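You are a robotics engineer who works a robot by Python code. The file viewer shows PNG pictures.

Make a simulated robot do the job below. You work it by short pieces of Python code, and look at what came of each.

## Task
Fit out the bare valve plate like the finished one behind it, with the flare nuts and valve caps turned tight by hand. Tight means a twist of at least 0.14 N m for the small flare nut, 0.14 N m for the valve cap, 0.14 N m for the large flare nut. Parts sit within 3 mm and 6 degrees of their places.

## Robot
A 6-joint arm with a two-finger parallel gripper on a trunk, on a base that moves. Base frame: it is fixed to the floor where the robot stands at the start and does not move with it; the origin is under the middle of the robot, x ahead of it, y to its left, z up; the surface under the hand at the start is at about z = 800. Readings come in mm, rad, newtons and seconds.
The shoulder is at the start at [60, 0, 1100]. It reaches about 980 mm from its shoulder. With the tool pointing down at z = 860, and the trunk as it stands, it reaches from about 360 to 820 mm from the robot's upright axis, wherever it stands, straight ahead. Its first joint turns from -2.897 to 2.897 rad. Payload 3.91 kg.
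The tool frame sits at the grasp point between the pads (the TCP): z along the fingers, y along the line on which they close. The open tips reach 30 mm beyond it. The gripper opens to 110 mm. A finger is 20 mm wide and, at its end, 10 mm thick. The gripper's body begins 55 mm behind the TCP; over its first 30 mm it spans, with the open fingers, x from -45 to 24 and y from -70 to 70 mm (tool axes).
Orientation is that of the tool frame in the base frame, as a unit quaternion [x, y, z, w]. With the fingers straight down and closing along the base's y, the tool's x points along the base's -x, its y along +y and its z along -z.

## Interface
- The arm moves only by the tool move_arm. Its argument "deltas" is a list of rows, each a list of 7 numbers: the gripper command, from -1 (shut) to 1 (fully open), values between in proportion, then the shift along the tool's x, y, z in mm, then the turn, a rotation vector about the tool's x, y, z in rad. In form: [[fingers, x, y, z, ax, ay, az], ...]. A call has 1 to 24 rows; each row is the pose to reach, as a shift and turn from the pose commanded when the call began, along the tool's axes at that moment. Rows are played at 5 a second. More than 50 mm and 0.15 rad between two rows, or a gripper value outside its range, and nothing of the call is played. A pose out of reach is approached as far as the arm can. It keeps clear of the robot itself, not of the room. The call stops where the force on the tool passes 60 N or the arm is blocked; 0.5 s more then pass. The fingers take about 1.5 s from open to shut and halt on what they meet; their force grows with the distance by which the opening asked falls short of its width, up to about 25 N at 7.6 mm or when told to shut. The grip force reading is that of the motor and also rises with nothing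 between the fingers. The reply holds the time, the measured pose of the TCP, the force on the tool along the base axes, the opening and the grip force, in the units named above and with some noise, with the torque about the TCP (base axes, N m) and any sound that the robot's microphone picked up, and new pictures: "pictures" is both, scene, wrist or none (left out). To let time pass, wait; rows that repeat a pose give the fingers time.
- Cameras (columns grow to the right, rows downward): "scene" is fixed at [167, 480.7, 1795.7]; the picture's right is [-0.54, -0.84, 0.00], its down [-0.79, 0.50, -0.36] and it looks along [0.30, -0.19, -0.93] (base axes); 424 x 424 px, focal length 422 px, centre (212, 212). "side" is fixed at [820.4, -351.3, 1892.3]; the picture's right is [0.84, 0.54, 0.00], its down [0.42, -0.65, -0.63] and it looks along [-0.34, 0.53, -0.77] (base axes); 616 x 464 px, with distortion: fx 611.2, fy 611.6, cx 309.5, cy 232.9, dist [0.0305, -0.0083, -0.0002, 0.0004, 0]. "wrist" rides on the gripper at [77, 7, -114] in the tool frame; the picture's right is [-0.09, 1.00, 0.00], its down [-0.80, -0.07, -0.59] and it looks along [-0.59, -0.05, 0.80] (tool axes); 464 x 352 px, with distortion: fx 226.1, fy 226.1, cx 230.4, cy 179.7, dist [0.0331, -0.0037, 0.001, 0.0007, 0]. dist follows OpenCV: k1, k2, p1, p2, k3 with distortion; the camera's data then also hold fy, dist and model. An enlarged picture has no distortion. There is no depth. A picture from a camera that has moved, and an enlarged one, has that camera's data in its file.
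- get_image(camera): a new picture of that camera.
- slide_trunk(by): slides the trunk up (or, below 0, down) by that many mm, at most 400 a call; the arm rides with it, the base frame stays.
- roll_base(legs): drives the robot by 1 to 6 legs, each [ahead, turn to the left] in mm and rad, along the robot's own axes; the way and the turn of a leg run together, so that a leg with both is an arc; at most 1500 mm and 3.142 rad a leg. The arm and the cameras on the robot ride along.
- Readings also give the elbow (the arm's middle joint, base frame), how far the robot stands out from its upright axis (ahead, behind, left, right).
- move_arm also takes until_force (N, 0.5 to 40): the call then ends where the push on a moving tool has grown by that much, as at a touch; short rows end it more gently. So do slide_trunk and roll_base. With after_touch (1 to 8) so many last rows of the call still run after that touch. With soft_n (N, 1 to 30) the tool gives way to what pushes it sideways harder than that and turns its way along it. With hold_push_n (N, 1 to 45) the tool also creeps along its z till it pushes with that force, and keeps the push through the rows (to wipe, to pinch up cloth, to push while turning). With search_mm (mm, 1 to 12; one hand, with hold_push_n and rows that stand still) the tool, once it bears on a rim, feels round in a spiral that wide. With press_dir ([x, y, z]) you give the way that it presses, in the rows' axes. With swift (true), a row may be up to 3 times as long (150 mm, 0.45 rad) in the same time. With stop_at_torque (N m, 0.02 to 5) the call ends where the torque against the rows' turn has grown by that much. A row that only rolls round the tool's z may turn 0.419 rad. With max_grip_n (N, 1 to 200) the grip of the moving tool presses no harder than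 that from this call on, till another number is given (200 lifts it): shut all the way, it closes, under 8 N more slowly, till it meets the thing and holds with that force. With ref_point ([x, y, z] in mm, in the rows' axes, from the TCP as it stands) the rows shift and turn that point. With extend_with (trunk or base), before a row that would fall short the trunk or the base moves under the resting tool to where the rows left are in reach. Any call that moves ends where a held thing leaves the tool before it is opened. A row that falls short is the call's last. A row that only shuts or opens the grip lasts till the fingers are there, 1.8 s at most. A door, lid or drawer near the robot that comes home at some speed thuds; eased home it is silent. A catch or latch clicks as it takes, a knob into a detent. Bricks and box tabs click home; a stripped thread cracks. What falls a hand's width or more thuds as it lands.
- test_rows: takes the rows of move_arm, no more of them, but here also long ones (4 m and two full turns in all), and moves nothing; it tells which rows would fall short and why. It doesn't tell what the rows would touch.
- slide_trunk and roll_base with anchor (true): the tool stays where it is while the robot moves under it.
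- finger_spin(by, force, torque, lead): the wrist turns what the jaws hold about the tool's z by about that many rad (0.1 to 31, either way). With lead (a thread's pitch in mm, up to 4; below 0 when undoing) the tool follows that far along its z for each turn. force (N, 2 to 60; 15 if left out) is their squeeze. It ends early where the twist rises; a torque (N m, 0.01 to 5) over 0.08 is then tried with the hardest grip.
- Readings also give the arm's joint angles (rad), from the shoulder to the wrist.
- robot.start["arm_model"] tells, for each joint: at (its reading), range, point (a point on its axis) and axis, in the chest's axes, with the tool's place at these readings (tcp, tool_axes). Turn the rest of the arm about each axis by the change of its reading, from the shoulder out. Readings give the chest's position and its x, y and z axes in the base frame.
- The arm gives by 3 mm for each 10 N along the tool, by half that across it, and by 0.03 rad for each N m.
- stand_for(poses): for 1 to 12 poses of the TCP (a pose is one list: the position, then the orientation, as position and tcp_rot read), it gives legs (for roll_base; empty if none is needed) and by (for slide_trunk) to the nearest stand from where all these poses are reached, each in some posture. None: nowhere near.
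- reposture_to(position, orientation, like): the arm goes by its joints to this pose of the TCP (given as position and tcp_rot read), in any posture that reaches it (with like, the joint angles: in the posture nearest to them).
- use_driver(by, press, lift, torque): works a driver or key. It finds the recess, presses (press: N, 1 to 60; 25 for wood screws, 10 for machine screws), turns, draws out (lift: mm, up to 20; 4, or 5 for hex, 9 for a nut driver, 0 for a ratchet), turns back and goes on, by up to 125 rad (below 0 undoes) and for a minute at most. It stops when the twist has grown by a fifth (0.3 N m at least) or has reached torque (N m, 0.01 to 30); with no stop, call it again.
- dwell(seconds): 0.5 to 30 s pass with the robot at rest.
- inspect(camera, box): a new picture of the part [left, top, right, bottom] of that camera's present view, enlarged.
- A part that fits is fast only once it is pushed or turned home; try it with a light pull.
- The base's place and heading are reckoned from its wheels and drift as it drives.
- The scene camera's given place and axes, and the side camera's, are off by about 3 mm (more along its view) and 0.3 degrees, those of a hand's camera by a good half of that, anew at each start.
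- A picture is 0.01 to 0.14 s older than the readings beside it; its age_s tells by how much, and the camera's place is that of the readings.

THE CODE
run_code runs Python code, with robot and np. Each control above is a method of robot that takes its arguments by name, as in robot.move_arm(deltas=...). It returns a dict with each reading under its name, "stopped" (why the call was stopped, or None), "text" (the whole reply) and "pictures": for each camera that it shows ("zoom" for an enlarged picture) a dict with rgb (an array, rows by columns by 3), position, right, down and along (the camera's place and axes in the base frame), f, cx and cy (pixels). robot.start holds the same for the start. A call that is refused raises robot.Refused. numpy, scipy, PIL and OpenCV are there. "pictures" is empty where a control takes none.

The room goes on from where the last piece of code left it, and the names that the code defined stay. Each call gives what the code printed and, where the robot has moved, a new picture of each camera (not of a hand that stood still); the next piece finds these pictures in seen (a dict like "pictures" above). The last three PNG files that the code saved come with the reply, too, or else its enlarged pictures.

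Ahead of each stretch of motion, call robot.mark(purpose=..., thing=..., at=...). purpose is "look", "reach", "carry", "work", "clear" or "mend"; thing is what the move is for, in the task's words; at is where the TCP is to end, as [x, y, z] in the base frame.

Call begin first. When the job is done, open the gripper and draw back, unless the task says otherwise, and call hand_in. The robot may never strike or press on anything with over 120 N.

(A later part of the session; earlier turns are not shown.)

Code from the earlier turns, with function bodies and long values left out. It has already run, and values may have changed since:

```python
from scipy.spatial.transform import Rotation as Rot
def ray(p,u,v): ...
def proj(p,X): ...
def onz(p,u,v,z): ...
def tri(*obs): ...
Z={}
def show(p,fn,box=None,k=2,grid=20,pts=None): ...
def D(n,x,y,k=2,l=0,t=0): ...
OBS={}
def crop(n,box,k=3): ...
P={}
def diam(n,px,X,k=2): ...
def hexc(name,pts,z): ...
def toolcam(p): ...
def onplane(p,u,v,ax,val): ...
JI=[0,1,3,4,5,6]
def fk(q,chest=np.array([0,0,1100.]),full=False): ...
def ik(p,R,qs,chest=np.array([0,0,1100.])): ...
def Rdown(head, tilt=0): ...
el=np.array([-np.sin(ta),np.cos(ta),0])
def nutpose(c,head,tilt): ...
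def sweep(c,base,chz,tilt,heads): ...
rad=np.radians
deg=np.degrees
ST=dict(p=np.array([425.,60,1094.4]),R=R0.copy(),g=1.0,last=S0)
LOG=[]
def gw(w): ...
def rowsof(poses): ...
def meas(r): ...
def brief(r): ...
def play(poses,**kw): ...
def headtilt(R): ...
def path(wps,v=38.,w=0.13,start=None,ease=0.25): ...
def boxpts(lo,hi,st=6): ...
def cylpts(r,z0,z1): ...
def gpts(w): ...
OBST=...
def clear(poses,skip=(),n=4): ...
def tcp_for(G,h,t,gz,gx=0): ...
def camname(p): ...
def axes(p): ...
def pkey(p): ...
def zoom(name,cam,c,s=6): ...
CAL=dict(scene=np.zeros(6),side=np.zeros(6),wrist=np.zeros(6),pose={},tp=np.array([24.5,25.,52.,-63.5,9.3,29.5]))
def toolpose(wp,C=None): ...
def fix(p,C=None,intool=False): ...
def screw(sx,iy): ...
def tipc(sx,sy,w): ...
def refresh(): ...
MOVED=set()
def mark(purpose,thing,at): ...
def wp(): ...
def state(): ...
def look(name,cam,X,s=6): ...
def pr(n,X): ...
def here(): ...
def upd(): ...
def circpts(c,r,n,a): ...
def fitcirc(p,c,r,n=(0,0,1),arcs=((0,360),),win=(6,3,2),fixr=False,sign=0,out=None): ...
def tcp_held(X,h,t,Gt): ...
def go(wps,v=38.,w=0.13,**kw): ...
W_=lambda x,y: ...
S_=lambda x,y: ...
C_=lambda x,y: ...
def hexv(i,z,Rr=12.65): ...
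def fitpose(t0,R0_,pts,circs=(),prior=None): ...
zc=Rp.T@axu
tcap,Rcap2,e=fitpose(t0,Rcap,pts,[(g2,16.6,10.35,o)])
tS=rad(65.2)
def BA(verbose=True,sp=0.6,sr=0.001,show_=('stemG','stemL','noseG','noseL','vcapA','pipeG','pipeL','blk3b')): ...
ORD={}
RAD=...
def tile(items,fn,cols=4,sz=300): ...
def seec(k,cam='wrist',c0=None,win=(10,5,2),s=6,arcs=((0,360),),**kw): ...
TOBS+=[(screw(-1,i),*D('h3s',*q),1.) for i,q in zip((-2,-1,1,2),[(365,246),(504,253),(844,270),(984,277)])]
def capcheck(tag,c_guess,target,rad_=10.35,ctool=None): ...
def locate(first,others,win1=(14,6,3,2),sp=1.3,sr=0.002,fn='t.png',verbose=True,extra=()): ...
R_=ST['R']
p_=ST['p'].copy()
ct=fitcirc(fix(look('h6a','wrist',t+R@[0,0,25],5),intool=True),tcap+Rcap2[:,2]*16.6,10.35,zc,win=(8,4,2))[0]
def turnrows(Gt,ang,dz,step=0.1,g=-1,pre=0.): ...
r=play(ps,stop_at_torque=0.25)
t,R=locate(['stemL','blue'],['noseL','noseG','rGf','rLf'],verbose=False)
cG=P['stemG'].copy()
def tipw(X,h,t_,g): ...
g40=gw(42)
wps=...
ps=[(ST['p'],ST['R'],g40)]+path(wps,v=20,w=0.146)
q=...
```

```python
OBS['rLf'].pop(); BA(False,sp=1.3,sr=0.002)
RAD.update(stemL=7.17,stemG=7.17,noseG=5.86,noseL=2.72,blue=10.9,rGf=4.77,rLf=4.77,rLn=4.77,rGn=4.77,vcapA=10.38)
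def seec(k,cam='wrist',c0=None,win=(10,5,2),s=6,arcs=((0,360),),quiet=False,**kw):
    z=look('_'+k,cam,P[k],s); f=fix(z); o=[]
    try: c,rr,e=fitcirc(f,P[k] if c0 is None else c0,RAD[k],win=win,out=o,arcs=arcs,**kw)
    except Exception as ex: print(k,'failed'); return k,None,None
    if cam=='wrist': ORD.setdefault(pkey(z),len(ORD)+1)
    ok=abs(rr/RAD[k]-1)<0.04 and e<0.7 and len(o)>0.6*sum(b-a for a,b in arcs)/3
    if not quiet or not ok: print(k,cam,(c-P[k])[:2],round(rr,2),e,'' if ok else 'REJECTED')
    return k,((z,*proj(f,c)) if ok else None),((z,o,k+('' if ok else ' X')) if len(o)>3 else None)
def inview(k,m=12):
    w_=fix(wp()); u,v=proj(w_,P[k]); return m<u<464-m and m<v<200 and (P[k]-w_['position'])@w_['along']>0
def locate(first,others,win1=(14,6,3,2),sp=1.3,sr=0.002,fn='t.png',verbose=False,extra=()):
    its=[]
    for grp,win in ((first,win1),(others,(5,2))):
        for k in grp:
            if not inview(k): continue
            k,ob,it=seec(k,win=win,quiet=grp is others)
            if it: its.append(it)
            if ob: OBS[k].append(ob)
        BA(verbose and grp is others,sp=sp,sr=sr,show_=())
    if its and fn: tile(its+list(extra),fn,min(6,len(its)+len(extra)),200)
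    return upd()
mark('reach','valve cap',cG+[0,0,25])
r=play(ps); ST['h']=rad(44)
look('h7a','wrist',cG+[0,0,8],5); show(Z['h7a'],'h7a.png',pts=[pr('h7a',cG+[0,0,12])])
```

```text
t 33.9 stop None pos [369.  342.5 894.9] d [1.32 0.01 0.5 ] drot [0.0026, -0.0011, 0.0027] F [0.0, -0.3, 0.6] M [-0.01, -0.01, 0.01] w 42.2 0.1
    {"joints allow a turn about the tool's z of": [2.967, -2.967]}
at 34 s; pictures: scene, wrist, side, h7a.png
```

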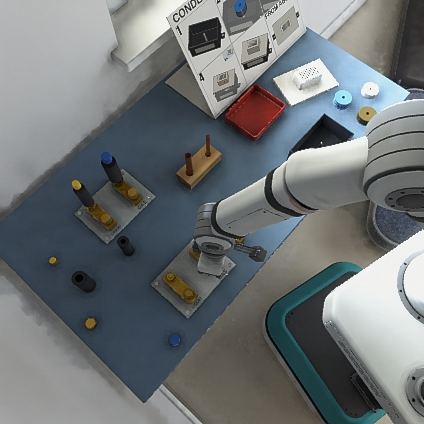

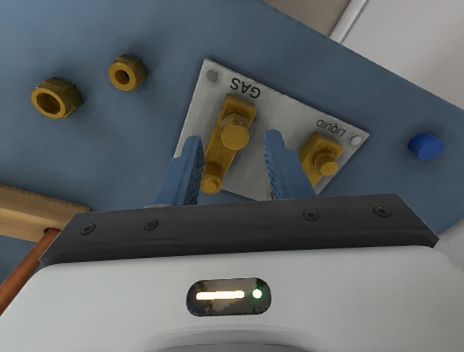

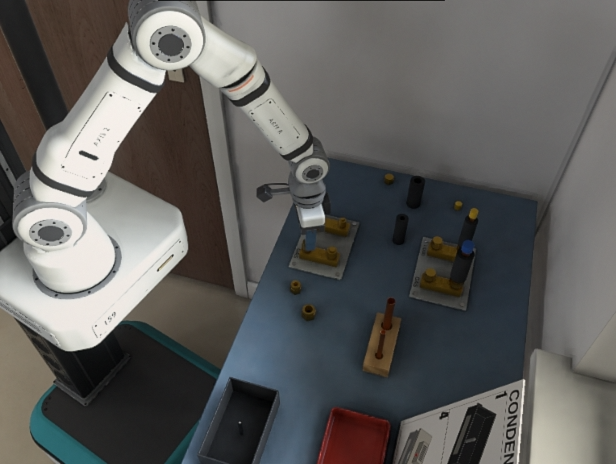

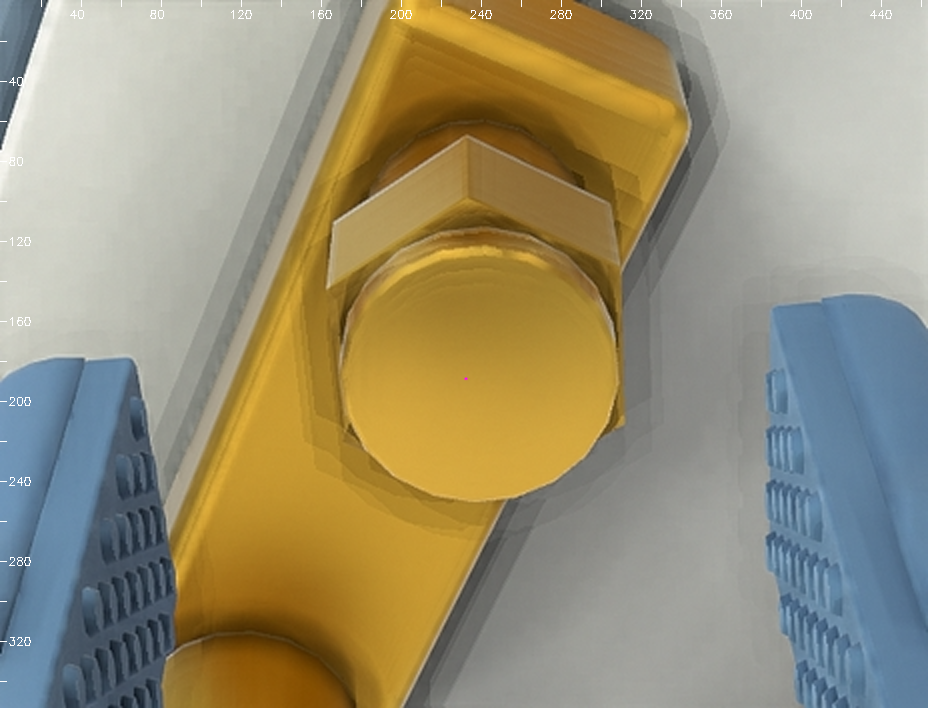

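```python
RAD.update(nutL=10.,nutG=12.45)
t,R=locate(['stemL','blue'],['noseL','noseG','rGn','rLn','nutL','nutG'],verbose=True)
cG=P['stemG'].copy()
o=[];c,rr,e=fitcirc(fix(Z['h7a']),onz(fix(Z['h7a']),*D('h7a',478,374)[1:],cG[2]+11.9),10.35,win=(3,2),out=o); print('cap',c-cG,rr,e)
print('tool',t,'tip',t+R@[0,0,27]-cG,np.round(R[:,2],4).tolist(),ST['off'])
```

```text
stemL wrist [-0.42  1.  ] 7.12 0.19 
blue wrist [-0.39  1.26] 10.83 0.32 
nutG wrist [-0.15  0.38] 12.07 0.7 REJECTED
rms 0.46 wrist [-1.96 -1.71  1.34] [1.91 0.63 0.18] sd [0.2  0.1  0.4  0.75 1.19 0.93] tp [ 23.01  25.13  45.8  -62.91   9.61  29.27]
last poses [array([-0.46, -0.98, -0.21,  0.06, -1.04, -0.09]), array([ 0.3 , -0.94,  0.29, -0.81, -0.65,  0.14])]
worst [(('tool', 'wrist'), [-1.3, 1.8]), (('tool', 'wrist'), [-1.7, 0.8]), (('tool', 'wrist'), [1.3, -1.3]), (('dnb', 'scene'), [-0.2, 1.6]), (('noseG', 'side'), [-0.4, 1.5])]
cap [-0.04 -0.3  11.9 ] 10.367143095960907 0.34
tool [368.73 341.6  896.56] tip [ 1.24 -1.08 26.17] [0.0023, -0.0013, -1.0] [ 1.05 -0.89  2.16]
at 34 s; pictures: t.png
```

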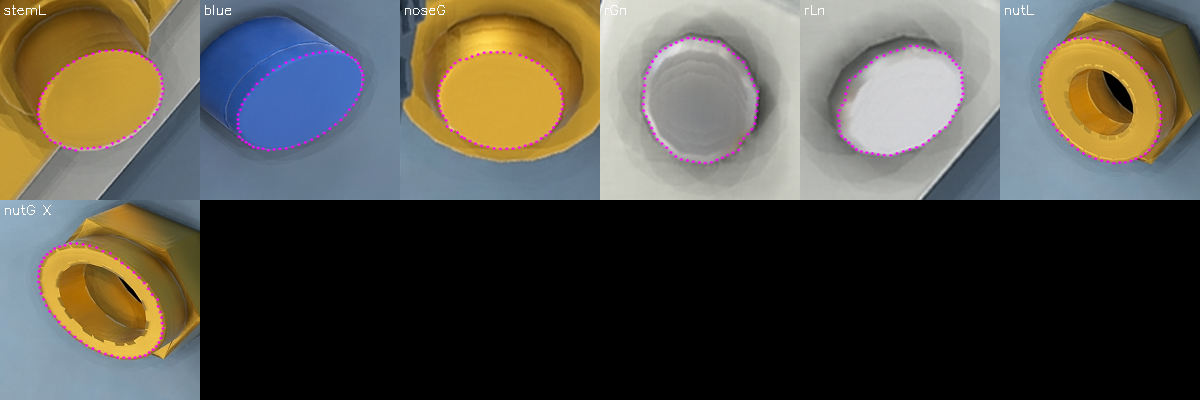

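```python
mark('reach','valve cap',cG+[0,0,25])
r=go([(ST['p']+[-1.3,1.0,-28.3],rad(44),0,gw(31))],v=12)
def toolcirc(tag,c0,r_,n,win=(14,6,3,2),s=6,**kw):
    t,R=toolpose(wp()); z=zoom(tag,'wrist',proj(fix(wp(),intool=True),c0),s); o=[]
    c,rr,e=fitcirc(fix(z,intool=True),c0,r_,n,win=win,out=o,**kw); cam=fix(z,intool=True)['position']
    return cam+(c-cam)*r_/rr,c,e,(z,o,tag)
cs,c,e,it=toolcirc('k',np.array([0,0,13.]),10.36,(0,0,-1)); print(cs,c,e)
t,R=locate(['stemL','blue'],['noseG','rGn','rLn','nutL'],extra=[it]); print('tip',t+R@[0,0,29.3]-P['stemG'])
```

```text
t 35.2 stop None pos [365.6 343.3 865.4] d [-0.78 -0.19 -0.7 ] drot [-0.0026, 0.0011, 0.0027] F [-0.4, -0.3, 0.4] M [-0.01, 0.0, -0.02] w 31.3 0.0
    {"joints allow a turn about the tool's z of": [2.967, -2.967]}
[ 3.25 -0.4   8.06] [ 0.32 -0.62 13.  ] 1.03
stemL wrist [-0.67 -0.15] 7.14 0.18 
blue wrist [-0.69  0.29] 10.91 0.44 
tip [-0.31  0.37 -5.05]
at 35 s; pictures: scene, wrist, side, t.png
```

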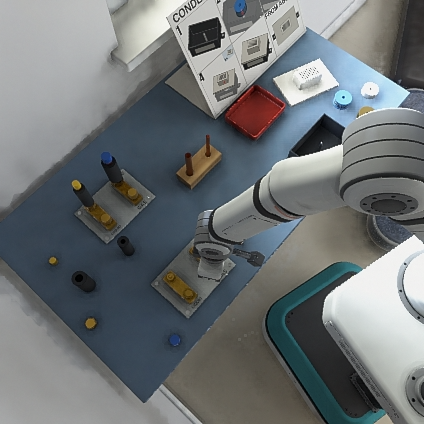

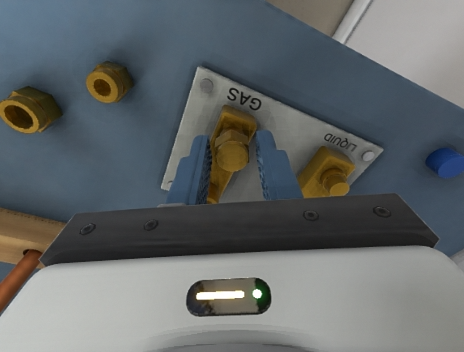

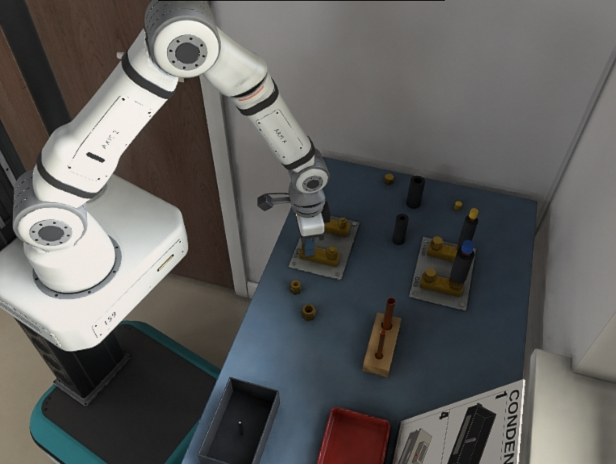

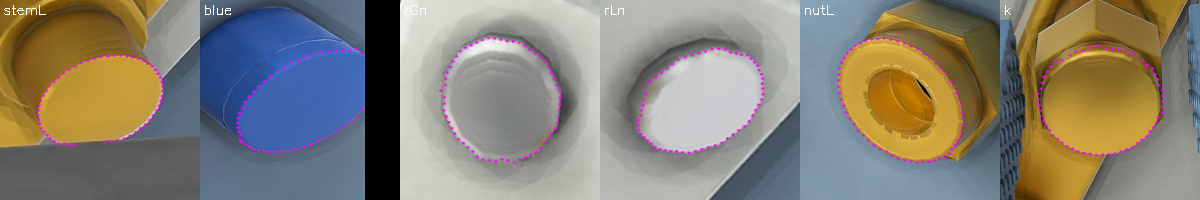

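```python
def spin(**kw):
    r=robot.finger_spin(**kw); ST['last']=r; LOG.append((None,None,r)); ST['p'],ST['R']=meas(r); ST['g']=gw(r['grip_width']); brief(r)
    h=headtilt(ST['R'])[0]; ST['h']=h+2*np.pi*np.round((ST['h']-h)/(2*np.pi)); print('heading',deg(ST['h']),'q',r['joint angles']); return r
def topz(name,X,rr,cam='side',zs=None):
    """height of a circle on the upright axis through X, from a fixed camera"""
    z=look('_z'+name,cam,X); f=fix(z); o=[]; c,r_,e=fitcirc(f,X,rr,win=(7,4,2),out=o)
    oo,d=ray(f,*proj(f,c)); s=((X-oo)[:2]@d[:2])/(d[:2]@d[:2]); Y=oo+s*d
    print(name,'z',round(Y[2],2),'side miss',(Y-X)[:2],'r',round(r_,2),e); return Y[2],(z,o,name)
mark('work','valve cap',ST['p']+[0,0,-4.5])
r=spin(by=6.28,force=20,torque=0.25,lead=1.5)
t,R=locate(['stemL','nutL'],['noseG','rGn','rLn','blue','rGf','rLf','noseL']); print('tip',t+R@[0,0,29.3]-P['stemG'])
look('h8a','wrist',P['stemG']+[0,0,6],5); show(Z['h8a'],'h8a.png',pts=[pr('h8a',P['stemG']+[0,0,d]) for d in (8,10,12)])
```

```text
t 60.9 stop None pos [366.9 342.6 864.5] d [0. 0. 0.] drot [0.0, 0.0, 0.0] F [0.0, 0.8, -0.1] M [0.01, -0.01, -0.03] w 34.5 0.0
    {'mean force': [-0.17, -0.01, 0.44], 'fingers rolled': 6.283, 'strokes': 4}
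heading 43.94228268148593 q [-0.838, 0.661, 0.0, 2.059, 0.019, 0.426, 0.052]
stemL wrist [-0.57 -0.34] 7.12 0.19 
nutL wrist [-0.95  0.1 ] 9.86 0.23 
rGf wrist [-1.66  8.32] 13.8 1.36 REJECTED
tip [-0.48 -0.69 -6.72]
at 61 s; pictures: scene, wrist, side, t.png, h8a.png
```

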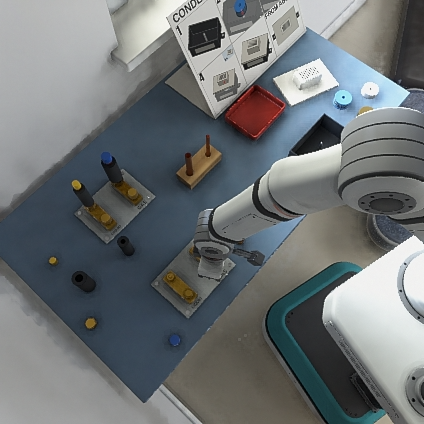

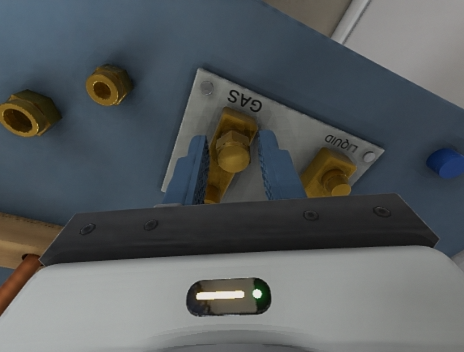

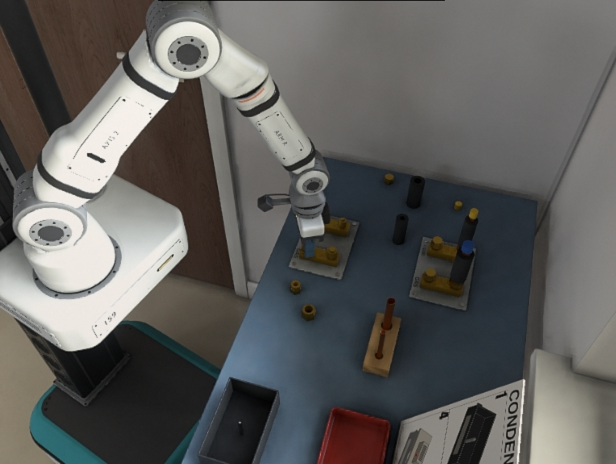

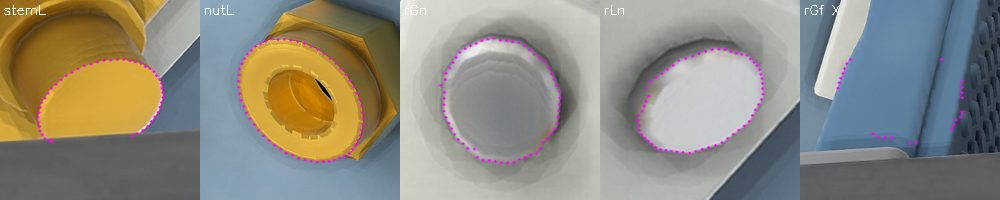

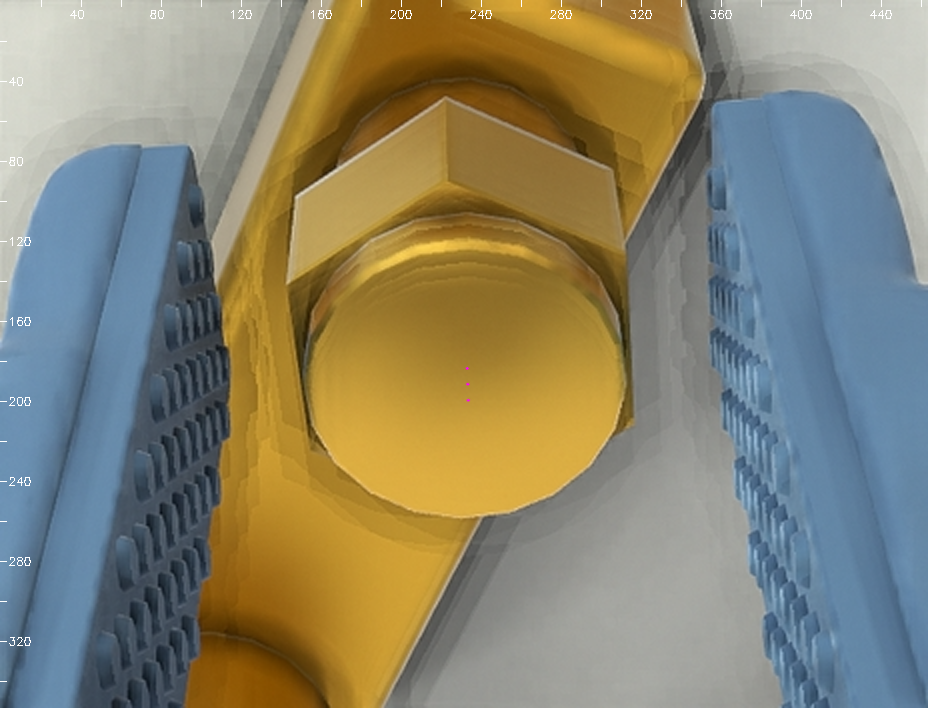

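```python
def zon(f,uv,X):
    oo,d=ray(f,*uv); s=((X-oo)[:2]@d[:2])/(d[:2]@d[:2]); Y=oo+s*d; return Y
cG=P['stemG']
for n,q in (('h7a',(467,135)),('h8a',(447,97))):
    f=fix(Z[n]); o=[]; c,rr,e=fitcirc(f,cG+[0,0,11.9 if n=='h7a' else 9.6],10.36,arcs=((-40,130),),win=(5,3,2),out=o,fixr=True); print(n,zon(f,proj(f,c),cG)-cG,e)
    corner=cG+12.65*np.array([np.cos(rad(224)),np.sin(rad(224)),0]); print('  mouth',zon(f,D(n,*q)[1:],corner)-corner)
print(r['text'])
```

```text
h7a [ 0.12 -0.13 11.44] 0.28
  mouth [-0.04  0.04 -4.78]
h8a [ 0.12 -0.13 10.13] 0.26
  mouth [ 0.06 -0.07 -6.3 ]
time_s: 60.9
position: [366.9, 342.6, 864.5]
tcp_rot: [-0.374, 0.927, 0.002, -0.004]
wrist_force: [0.0, 0.8, -0.1]
mean force: [-0.17, -0.01, 0.44]
ft_torque: [0.01, -0.01, -0.03]
grip_width: 34.5
grip_force: 0.0
joint angles: [-0.838, 0.661, 0.0, 2.059, 0.019, 0.426, 0.052]
elbow: [243.2, 203.7, 1391.1]
trunk travel left (down, up): [-525.0, 85.0]
robot x, y, heading: [-0.7, -1.9, 0.0]
stands out: [428.0, 260.0, 402.0, 263.0]
chest position: [-0.2, 0.7, 1099.5]
chest axes: [[1.0, 0.0, -0.0001], [0.0, 1.0, -0.0001], [0.0001, 0.0001, 1.0]]
fingers rolled: 6.283
strokes: 4
at 61 s; pictures: none, as the robot has not moved
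```

```python
def rollrows(ang,dz,g,step=0.4,shift=(0,0,0)):
    n=max(2,int(np.ceil(abs(ang)/step+1))); vel=np.ones(n); vel[0]=vel[-1]=0.5; s=np.cumsum(vel)/vel.sum()
    return [(ST['p']+np.array(shift)*x+[0,0,dz*x],ST['R']@Rot.from_euler('z',ang*x).as_matrix(),g) for x in s]
def grip(g=-1,shift=None,**kw):
    rows=[] if shift is None else [(ST['p']+shift,ST['R'],ST['g'])]
    return play(rows+[(ST['p']+(0 if shift is None else shift),ST['R'],g)],**kw)
def stroke(a,step=0.4,tq=0.2,pitch=1.5):
    h0=ST['h']; r=play(rollrows(a,-pitch*a/6.283,-1,step),stop_at_torque=tq)
    h=headtilt(ST['R'])[0]; ST['h']=h0-((h0-h+0.05)%(2*np.pi)-0.05); print('  turned',round(deg(h0-ST['h'])),'heading',round(deg(ST['h']))); return r
def windback(a,w=33):
    g=gw(w); r=play([(ST['p'],ST['R'],g)]+rollrows(-a,0,g)); ST['h']+=a; return r
ST['R']=ST['R']@Rot.from_euler('z',0.0).as_matrix()
r=grip(shift=np.array([0.5,0.7,0]))
r=stroke(rad(162))
if not r['stopped']:
    windback(rad(300)); r=grip(); r=stroke(rad(300))
look('h9a','wrist',P['stemG']+[0,0,6],5); show(Z['h9a'],'h9a.png',pts=[pr('h9a',P['stemG']+[0,0,d]) for d in (8,10,12)])
```

```text
t 61.8 stop None pos [367.  342.7 864.3] d [-0.4 -0.6 -0.2] drot [0.0, 0.0, 0.0] F [0.3, 0.5, 0.0] M [0.0, -0.03, 0.04] w 21.4 25.2
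    {"joints allow a turn about the tool's z of": [2.967, -2.967]}
t 64.0 stop None pos [366.4 342.1 864. ] d [-1.   -1.2   0.18] drot [0.002, 0.0021, -0.0034] F [-1.2, -1.0, 0.3] M [0.11, -0.11, 0.02] w 21.4 25.0
    {"joints allow a turn about the tool's z of": [0.0, -5.76]}
  turned 162 heading -118
t 67.8 stop None pos [366.4 344.  863.3] d [-1.    0.7  -0.52] drot [-0.005, 0.005, -0.0019] F [-1.1, -0.6, -0.3] M [-0.03, -0.01, -0.01] w 33.5 0.2
    {"joints allow a turn about the tool's z of": [5.236, -0.524]}
t 68.6 stop None pos [365.7 341.5 863.9] d [-1.7  -1.8   0.08] drot [-0.005, 0.005, -0.0019] F [0.3, -2.9, -0.1] M [-0.06, -0.01, 0.01] w 21.6 24.7
    {'mean force': [0.31, -1.33, 0.06], "joints allow a turn about the tool's z of": [5.236, -0.524]}
t 72.0 stop None pos [366.8 343.7 862.8] d [-0.6   0.4   0.23] drot [0.0003, 0.001, -0.0044] F [-1.4, -0.5, -0.2] M [0.1, -0.11, 0.03] w 21.6 25.0
    {"joints allow a turn about the tool's z of": [0.0, -5.76]}
  turned 300 heading -118
at 72 s; pictures: scene, wrist, side, h9a.png
```

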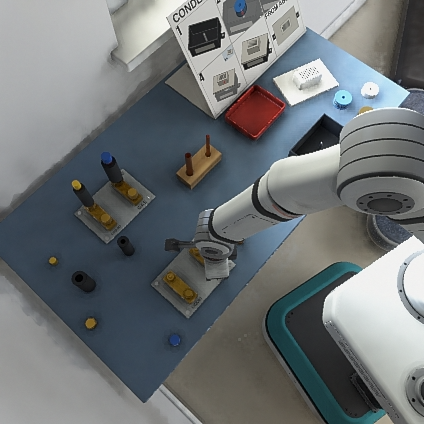

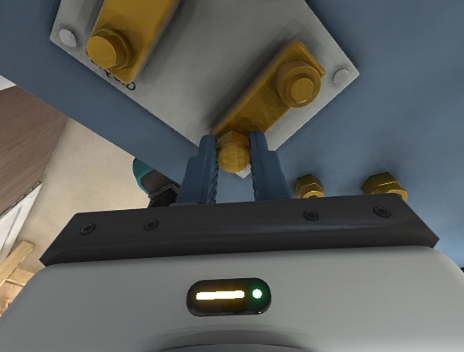

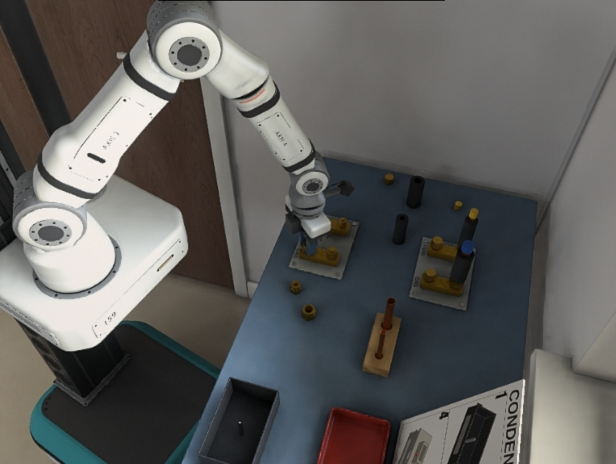

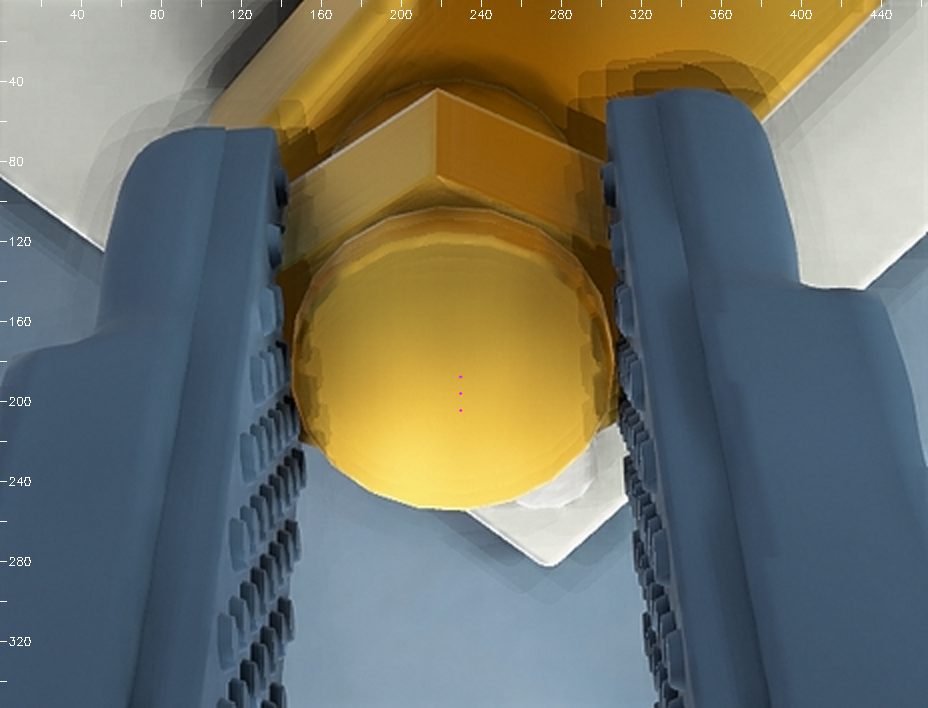

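```python
t,R=locate(['stemL','noseG'],['rLn','rGf'],fn=None); cG=P['stemG']
corner=cG+12.65*np.array([np.cos(rad(62)),np.sin(rad(62)),0]); print('  mouth',zon(fix(Z['h9a']),D('h9a',437,89)[1:],corner)-corner,'tip',t+R@[0,0,29.3]-cG, np.round(R[:,2],4).tolist())
windback(rad(300)); r=grip(); r=stroke(rad(150),0.3)
if not r['stopped']: r=stroke(rad(150),0.12)
print(r['text'])
```

```text
stemL wrist [-0.34 -0.5 ] 7.07 0.25 
noseG wrist [-1.2  -0.01] 5.83 0.25 
  mouth [ 0.21 -0.14 -8.55] tip [ 0.59  0.83 -8.76] [-0.0093, 0.0035, -1.0]
t 76.1 stop None pos [366.3 343.8 862.5] d [-1.1   0.5  -0.07] drot [-0.0069, 0.001, 0.0001] F [-0.1, -0.5, -0.1] M [-0.01, 0.01, 0.01] w 33.3 0.1
    {"joints allow a turn about the tool's z of": [5.236, -0.524]}
t 76.8 stop None pos [366.4 343.6 863.3] d [-1.    0.3   0.73] drot [-0.0069, 0.001, 0.0001] F [-0.8, 0.0, 0.1] M [0.01, 0.05, 0.0] w 21.5 25.1
    {'mean force': [0.04, -0.46, -0.13], "joints allow a turn about the tool's z of": [5.236, -0.524]}
t 79.2 stop None pos [366.9 343.6 862.6] d [-0.5   0.3   0.65] drot [0.0015, -0.002, -0.0045] F [0.4, 0.0, 1.4] M [-0.01, 0.01, 0.04] w 21.5 25.0
    {"joints allow a turn about the tool's z of": [2.618, -3.142]}
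  turned 150 heading 32
t 81.2 stop stopped in row 8: the torque grew by the amount asked; the commanded pose is now the measured one pos [367.2 343.4 862.4] d [0. 0. 0.] drot [0.0, 0.0, 0.0] F [0.2, -0.3, 0.7] M [-0.02, 0.01, -0.25] w 21.5 25.3
    {"joints allow a turn about the tool's z of": [1.92, -4.014], 'stopped in row 8': 'the torque grew by the amount asked; the commanded pose is now the measured one'}
  turned 43 heading -11
time_s: 81.2
position: [367.2, 343.4, 862.4]
tcp_rot: [0.094, 0.996, 0.0, -0.006]
wrist_force: [0.2, -0.3, 0.7]
ft_torque: [-0.02, 0.01, -0.25]
grip_width: 21.5
grip_force: 25.3
joint angles: [-0.836, 0.668, 0.0, 2.056, 0.023, 0.424, 1.004]
elbow: [247.2, 203.0, 1390.1]
joints allow a turn about the tool's z of: [1.92, -4.014]
trunk travel left (down, up): [-525.0, 85.0]
robot x, y, heading: [-0.7, -1.9, 0.0]
stands out: [429.0, 260.0, 402.0, 263.0]
chest position: [-0.3, 0.6, 1099.6]
chest axes: [[1.0, 0.0, 0.0], [0.0, 1.0, 0.0], [0.0, 0.0, 1.0]]
stopped in row 8: the torque grew by the amount asked; the commanded pose is now the measured one
at 81 s; pictures: scene, wrist, side, 276_zoom.png, 279_zoom.png, 282_zoom.png
```

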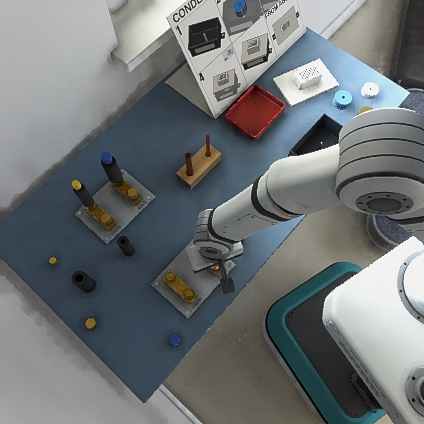

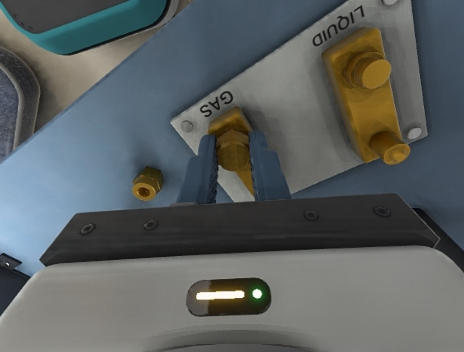

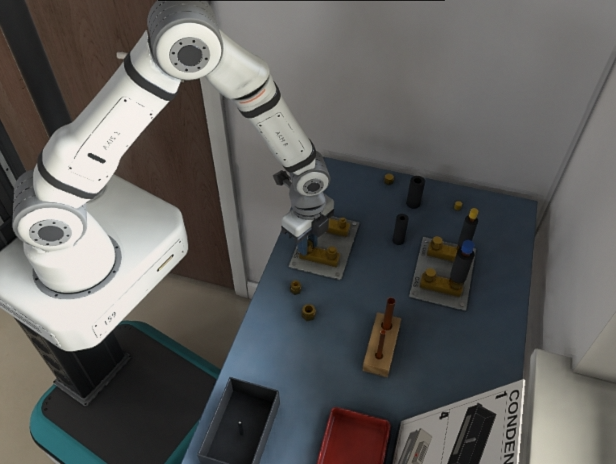

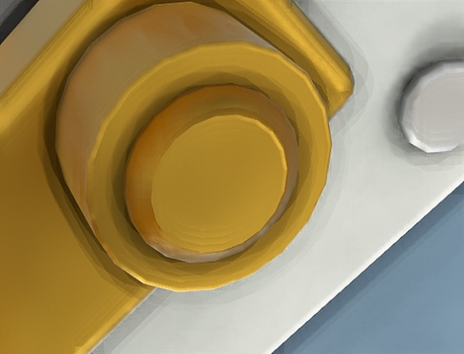

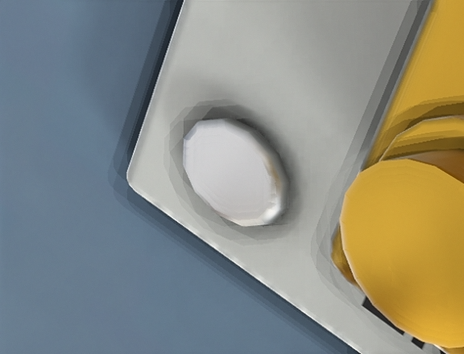

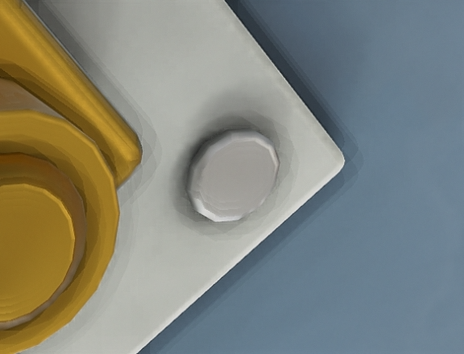

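```python
t,R=locate(['stemL','noseL'],['rLf','rGn'],fn=None); cG=P['stemG']; print('tip',t+R@[0,0,29.3]-cG)
f=fix(Z['wall_scene'])
for q in [(565,605),(803,846)]: print('foot',onz(f,*D('wall_scene',*q)[1:],0)@el)
for z in (80,120,160): print('top back',z,[round(onz(f,*D('wall_scene',*q)[1:],z)@el,1) for q in [(536,636),(745,846)]])
f=fix(Z['gs6']); Xb=onz(f,*D('gs6',762,845)[1:],0); print('side foot',Xb@el, onz(f,*D('gs6',795,860)[1:],0)@el)
print('cap',P['vcapA'],P['vcapA']@el,'table edge',onz(fix(Z['wall_scene']),*D('wall_scene',451,722)[1:],800)@el)
cA=P['vcapA']
for q in [(145,242),(188,329),(298,327),(346,236),(302,147),(198,149)]:
    X=onz(fix(Z['a_scene']),*D('a_scene',*q,3,132,132)[1:],cA[2]-3.7); d=X-cA; print(round(np.hypot(*d[:2]),1),round(deg(np.arctan2(d[1],d[0]))%60,1),end='; ')
TZ=800.; OBST['stemG']=(cG+[0,0,7.5],13); refresh()
for h,tl in ((121,0),(121,-6),(61,0)):
    g=tcp_for([*cA[:2],802.5],rad(h),rad(tl),30); R=Rdown(rad(h),rad(tl)); print(h,tl,clear([(g,R,gw(36))],skip=['vcapA']),ik(g,R,ST['last']['joint angles'])[0][JI])
show(Z['wall_scene'],'t.png',[230,270,424,424],4)
```

```text
stemL wrist [ 1.32 -0.96] 7.13 0.23 
noseL wrist [ 1.38 -0.32] 3.24 1.49 REJECTED
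tip [-0.16 -0.03 -9.2 ]
foot 561.282358085749
foot 563.0467086665949
top back 80 [np.float64(579.6), np.float64(579.8)]
top back 120 [np.float64(575.8), np.float64(575.9)]
top back 160 [np.float64(571.9), np.float64(572.0)]
side foot 566.6651281809693 564.4699284344508
cap [408.8  649.6  816.58] 512.230011017356 table edge 550.7244754722359
12.5 0.2; 12.7 59.7; 13.5 3.1; 12.8 58.2; 12.7 58.7; 13.0 0.4; 121 0 [('fing:table', 2.5), ('body:wall', 9.6), ('body:slvG', 32.3), ('fing:wall', 40.6)] [-1.08  1.28  0.79  0.    1.08 -1.03]
121 -6 [('fing:table', 1.5), ('body:wall', 19.2), ('body:slvG', 23.1), ('fing:slvG', 40.2)] [-1.05  1.23  0.89  0.11  0.97 -1.12]
61 0 [('body:wall', 1.8), ('fing:table', 2.5), ('body:slvG', 17.5), ('fing:wall', 28.7)] [-1.08  1.28  0.79  0.    1.08  0.01]
at 81 s; pictures: t.png
```

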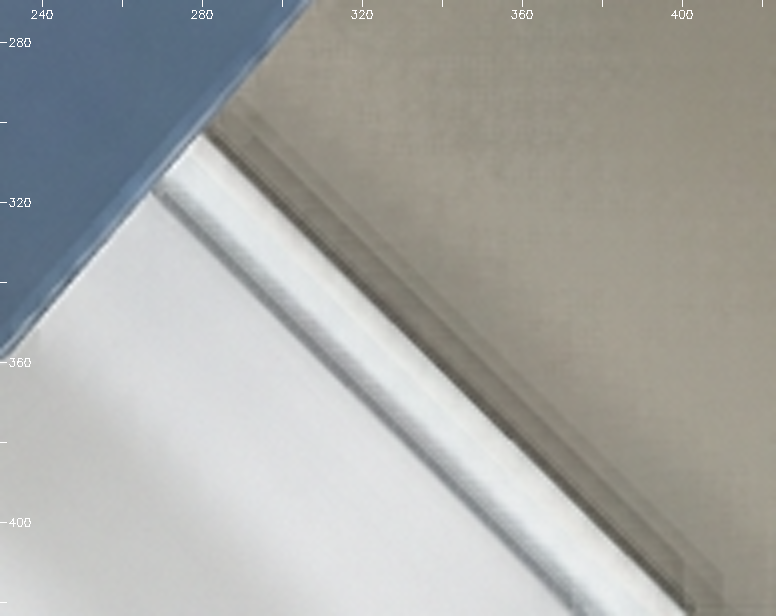

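```python
hA,tA=rad(120),rad(-8)
gA=tcp_for([*cA[:2],802.6],hA,tA,29.5); g36=gw(38)
wps=[(ST['p']+[0,2,34],rad(-8),0,g36),(np.array([378,440,935.]),rad(45),rad(-3),g36),(np.array([400,580,925.]),rad(105),rad(-7),g36),(gA+[0,-8,62],rad(119),tA,g36),(gA+[0,0,32],hA,tA,g36)]
ST['g']=g36
ps=[(ST['p'],ST['R'],g36)]+path(wps,v=32,w=0.145); print(len(ps),clear(ps[2:]))
mark('clear','valve cap',wps[0][0]); mark('reach','valve cap',gA)
if len(ps)<=24: r=play(ps); ST['h']=hA
```

```text
21 [('fing:stemG', 15.0), ('fing:vcapA', 17.7), ('body:wall', 22.6), ('fing:table', 32.7)]
t 86.1 stop None pos [408.5 646.4 862.6] d [-2.36  0.35 -1.21] drot [-0.0061, -0.0001, 0.0089] F [0.4, 0.1, 0.3] M [0.02, 0.01, 0.0] w 38.4 0.2
    {"joints allow a turn about the tool's z of": [4.014, -1.745]}
at 86 s; pictures: scene, wrist, side
```

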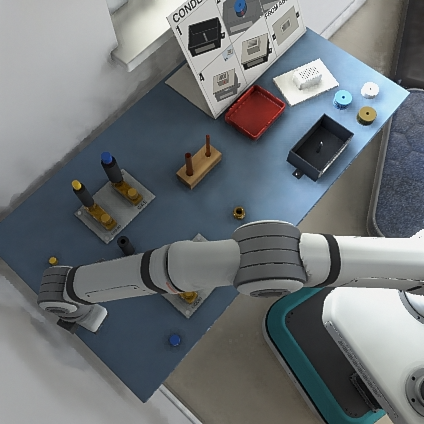

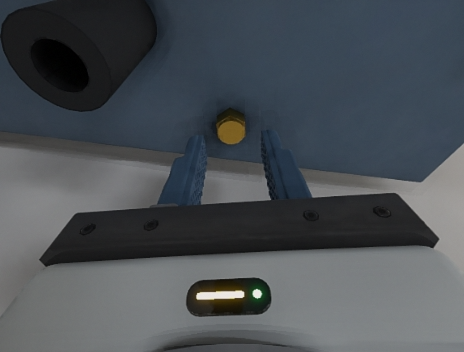

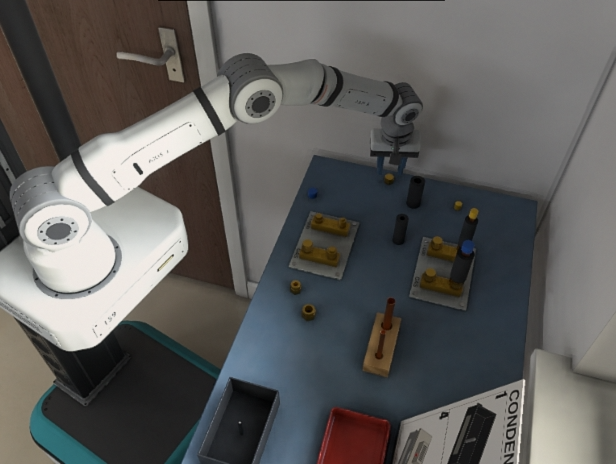

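```python
RAD.update(slvG=16.85,slvL=13.35)
k,ob,it=seec('vcapA',win=(14,6,3,2)); OBS['vcapA'].append(ob)
z=look('_s','wrist',P['slvG'],3); f=fix(z); o=[]; c,rr,e=fitcirc(f,P['slvG'],8.9,win=(12,6,3,2),out=o); print(c-P['slvG'],rr,e); OBS['slvG'].append((z,*proj(f,c),1.0))
def screws(cam,sx,ids):
    t,R=here(); z=look('_scr',cam,t+R@[sx*23,0,-62]); f=fix(z); its=[]
    for i in ids:
        X=t+R@screw(sx,i)(CAL['tp']); o=[]; n=R[:,0]
        try: c,rr,e=fitcirc(f,X,2.3,n,win=(5,3,2),out=o,sign=1)
        except Exception: continue
        print('screw',i,c-X,round(rr,2),e); its.append((z,o,'s%d'%i))
        if e<0.5 and 1.8<rr<2.8: TOBS.append((screw(sx,i),z,*proj(f,c),1.))
    return its
BA(False,sp=1.3,sr=0.002)
its=screws('side',1,(-2,2)); BA(sp=1.3,sr=0.002,show_=('vcapA','slvG'))
t,R=upd(); print('tip',t+R@[0,0,29.5]-P['vcapA'],ST['off'])
z1,i1=topz('capG',P['stemG']+[0,0,7.3],10.36); z2,i2=topz('f_capG',P['f_capG'],10.36); print(P['rGn'][2],P['f_rGn'][2])
tile([it,(z,o,'slv')]+its+[i1,i2],'t.png',3)
```

```text
vcapA wrist [-1.08 -0.07] 10.3 0.31 
[-2.02 -0.24  0.  ] 8.662659824572632 0.16
screw -2 [-0.3  -0.29  0.71] 2.31 0.24
screw 2 [-0.32 -0.34  0.96] 2.15 0.32
rms 0.45 wrist [-1.98 -1.73  1.19] [ 2.07  1.3  -0.26] sd [0.18 0.09 0.38 0.64 0.97 0.84] tp [ 23.01  25.14  45.8  -63.03   9.62  29.25]
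last poses [array([-1.32,  0.8 ,  0.03,  0.3 , -0.08,  0.12]), array([ 1.11, -0.54,  1.28, -0.77, -1.18, -0.57])]
worst [(('tool', 'wrist'), [-1.4, 2.0]), (('tool', 'wrist'), [1.4, -1.3]), (('tool', 'wrist'), [-1.7, 0.9]), (('dnb', 'scene'), [-0.1, 1.6]), (('dnt', 'wrist'), [-1.2, 1.0])]
vcapA [408.57 649.66 816.57] [0.45 0.63 0.63]
slvG [493.03 616.57 878.14] [0.46 0.59 0.65]
tip [-0.46 -1.73 18.57] [-0.68 -1.48  0.56]
capG z 850.46 side miss [-0.06 -0.04] r 10.24 0.17
f_capG z 850.77 side miss [-0.03 -0.01] r 10.24 0.14
806.6396792278573 806.5721019753298
at 86 s; pictures: t.png
```

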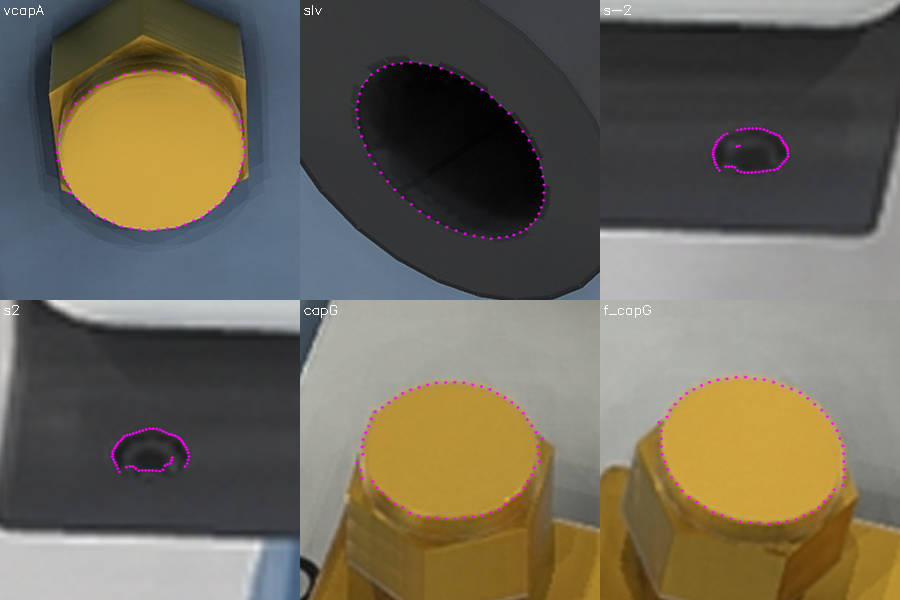

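```python
mark('reach','valve cap',gA)
d=np.array([0.46,1.73,-32.5])+0.7*np.array([np.cos(hA),np.sin(hA),0])
r=go([(ST['p']+d,hA,tA,gw(32))],v=9,until_force=4)
r=grip()
upA=ST['R'].T@np.array([0,0,1.])
cs,c0_,e,it0=toolcirc('k0',np.array([-1.5,0,15.]),10.36,upA); print(cs,c0_,e)
if 20.5<r['grip_width']<22.5:
    mark('carry','valve cap',P['stemL']+[0,0,25])
    r=go([(ST['p']+[0,-3,22],hA,tA,-1)],v=10)
    cs,c1_,e,it1=toolcirc('k1',c0_,10.36,upA,win=(5,3,2)); print(cs,c1_,e)
    tile([it0,it1],'t.png',2,450)
```

```text
t 88.2 stop None pos [407.7 646.8 830.9] d [-3.27 -1.59 -0.41] drot [0.0009, -0.0043, 0.0111] F [-1.0, -0.2, 0.8] M [-0.01, 0.02, -0.04] w 32.4 0.3
    {"joints allow a turn about the tool's z of": [4.014, -1.745]}
t 88.8 stop None pos [407.8 646.9 830.8] d [-3.17 -1.49 -0.51] drot [0.0002, -0.0015, 0.0113] F [-0.5, -0.2, -0.2] M [-0.05, -0.01, 0.02] w 21.4 24.7
    {'mean force': [-0.42, -0.01, 0.87], "joints allow a turn about the tool's z of": [4.014, -1.745]}
[-0.72  0.   15.45] [-0.36  0.02 14.84] 0.48
t 90.1 stop None pos [409.1 646.4 853.1] d [-1.87  1.01 -0.21] drot [0.0009, -0.0043, 0.0111] F [0.3, -0.7, -0.1] M [0.03, -0.02, 0.0] w 21.4 24.6
    {"joints allow a turn about the tool's z of": [4.014, -1.745]}
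[-0.75  0.01 15.52] [-0.35  0.03 14.84] 0.46
at 90 s; pictures: scene, wrist, side, t.png
```

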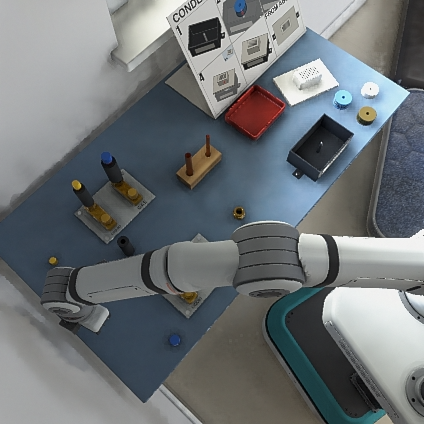

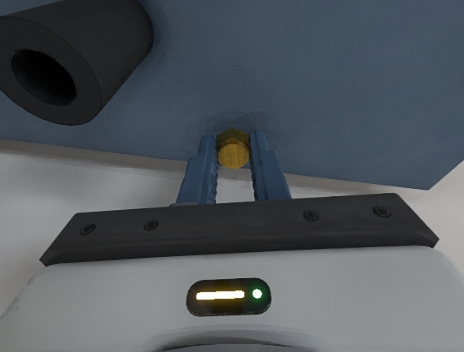

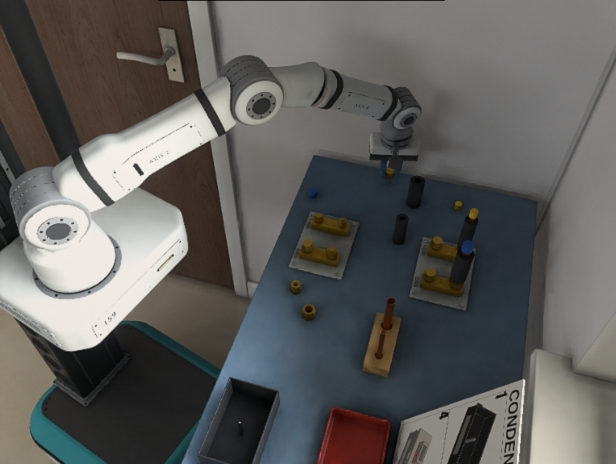

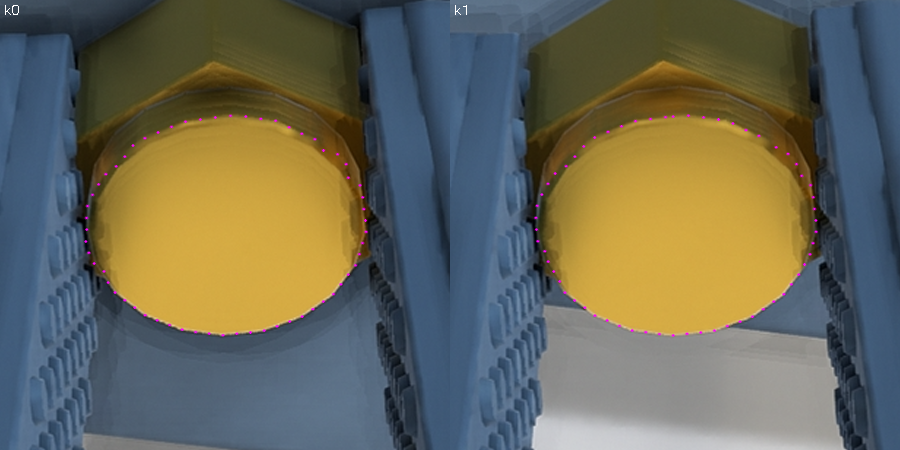

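```python
MOVED.add('vcapA'); OBST.pop('vcapA',None); OBS_done={'vcapA'}
upA=Rdown(hA,tA).T@np.array([0,0,1.]); topT=np.array([-0.6,0.01,15.2]); mouthT=topT-upA*16.6
hS=rad(190); sL=P['stemL']
hov=tcp_held(sL+[0,0,14],hS,tA,mouthT)
wps=[(ST['p']+[-2,-22,42],rad(122),tA,-1),(np.array([378,530,930.]),rad(150),tA,-1),(hov+[3,10,28],rad(186),tA,-1),(hov,hS,tA,-1)]
ps=path(wps,v=26,w=0.11); print(len(ps),clear([(a,b,gw(22)) for a,b,c in ps]))
mark('carry','valve cap',tcp_held(sL+[0,0,-4.6],hS,tA,mouthT))
r=go(wps,v=26,w=0.11)
P['capG']=P['stemG']+[0,0,7.2]; RAD['capG']=10.33; OBS['capG']=[(i1[0],*proj(fix(i1[0]),fitcirc(fix(i1[0]),P['capG'],10.3,win=(3,2))[0]))]
look('h10a','wrist',sL+[0,0,10],5); show(Z['h10a'],'h10a.png',pts=[pr('h10a',sL)])
look('h10s','side',sL+[0,0,30]); show(Z['h10s'],'h10s.png',pts=[pr('h10s',sL)])
```

```text
16 [('fing:stemL', 14.9), ('body:wall', 26.0), ('fing:table', 30.4), ('body:slvG', 37.6)]
t 93.7 stop None pos [344.5 428.6 888.5] d [-0.76 -0.67 -0.34] drot [-0.0015, 0.003, 0.0083] F [0.0, 0.1, -0.4] M [0.01, 0.0, 0.02] w 21.4 25.4
    {"joints allow a turn about the tool's z of": [5.411, -0.524]}
at 94 s; pictures: scene, wrist, side, h10a.png, h10s.png
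```

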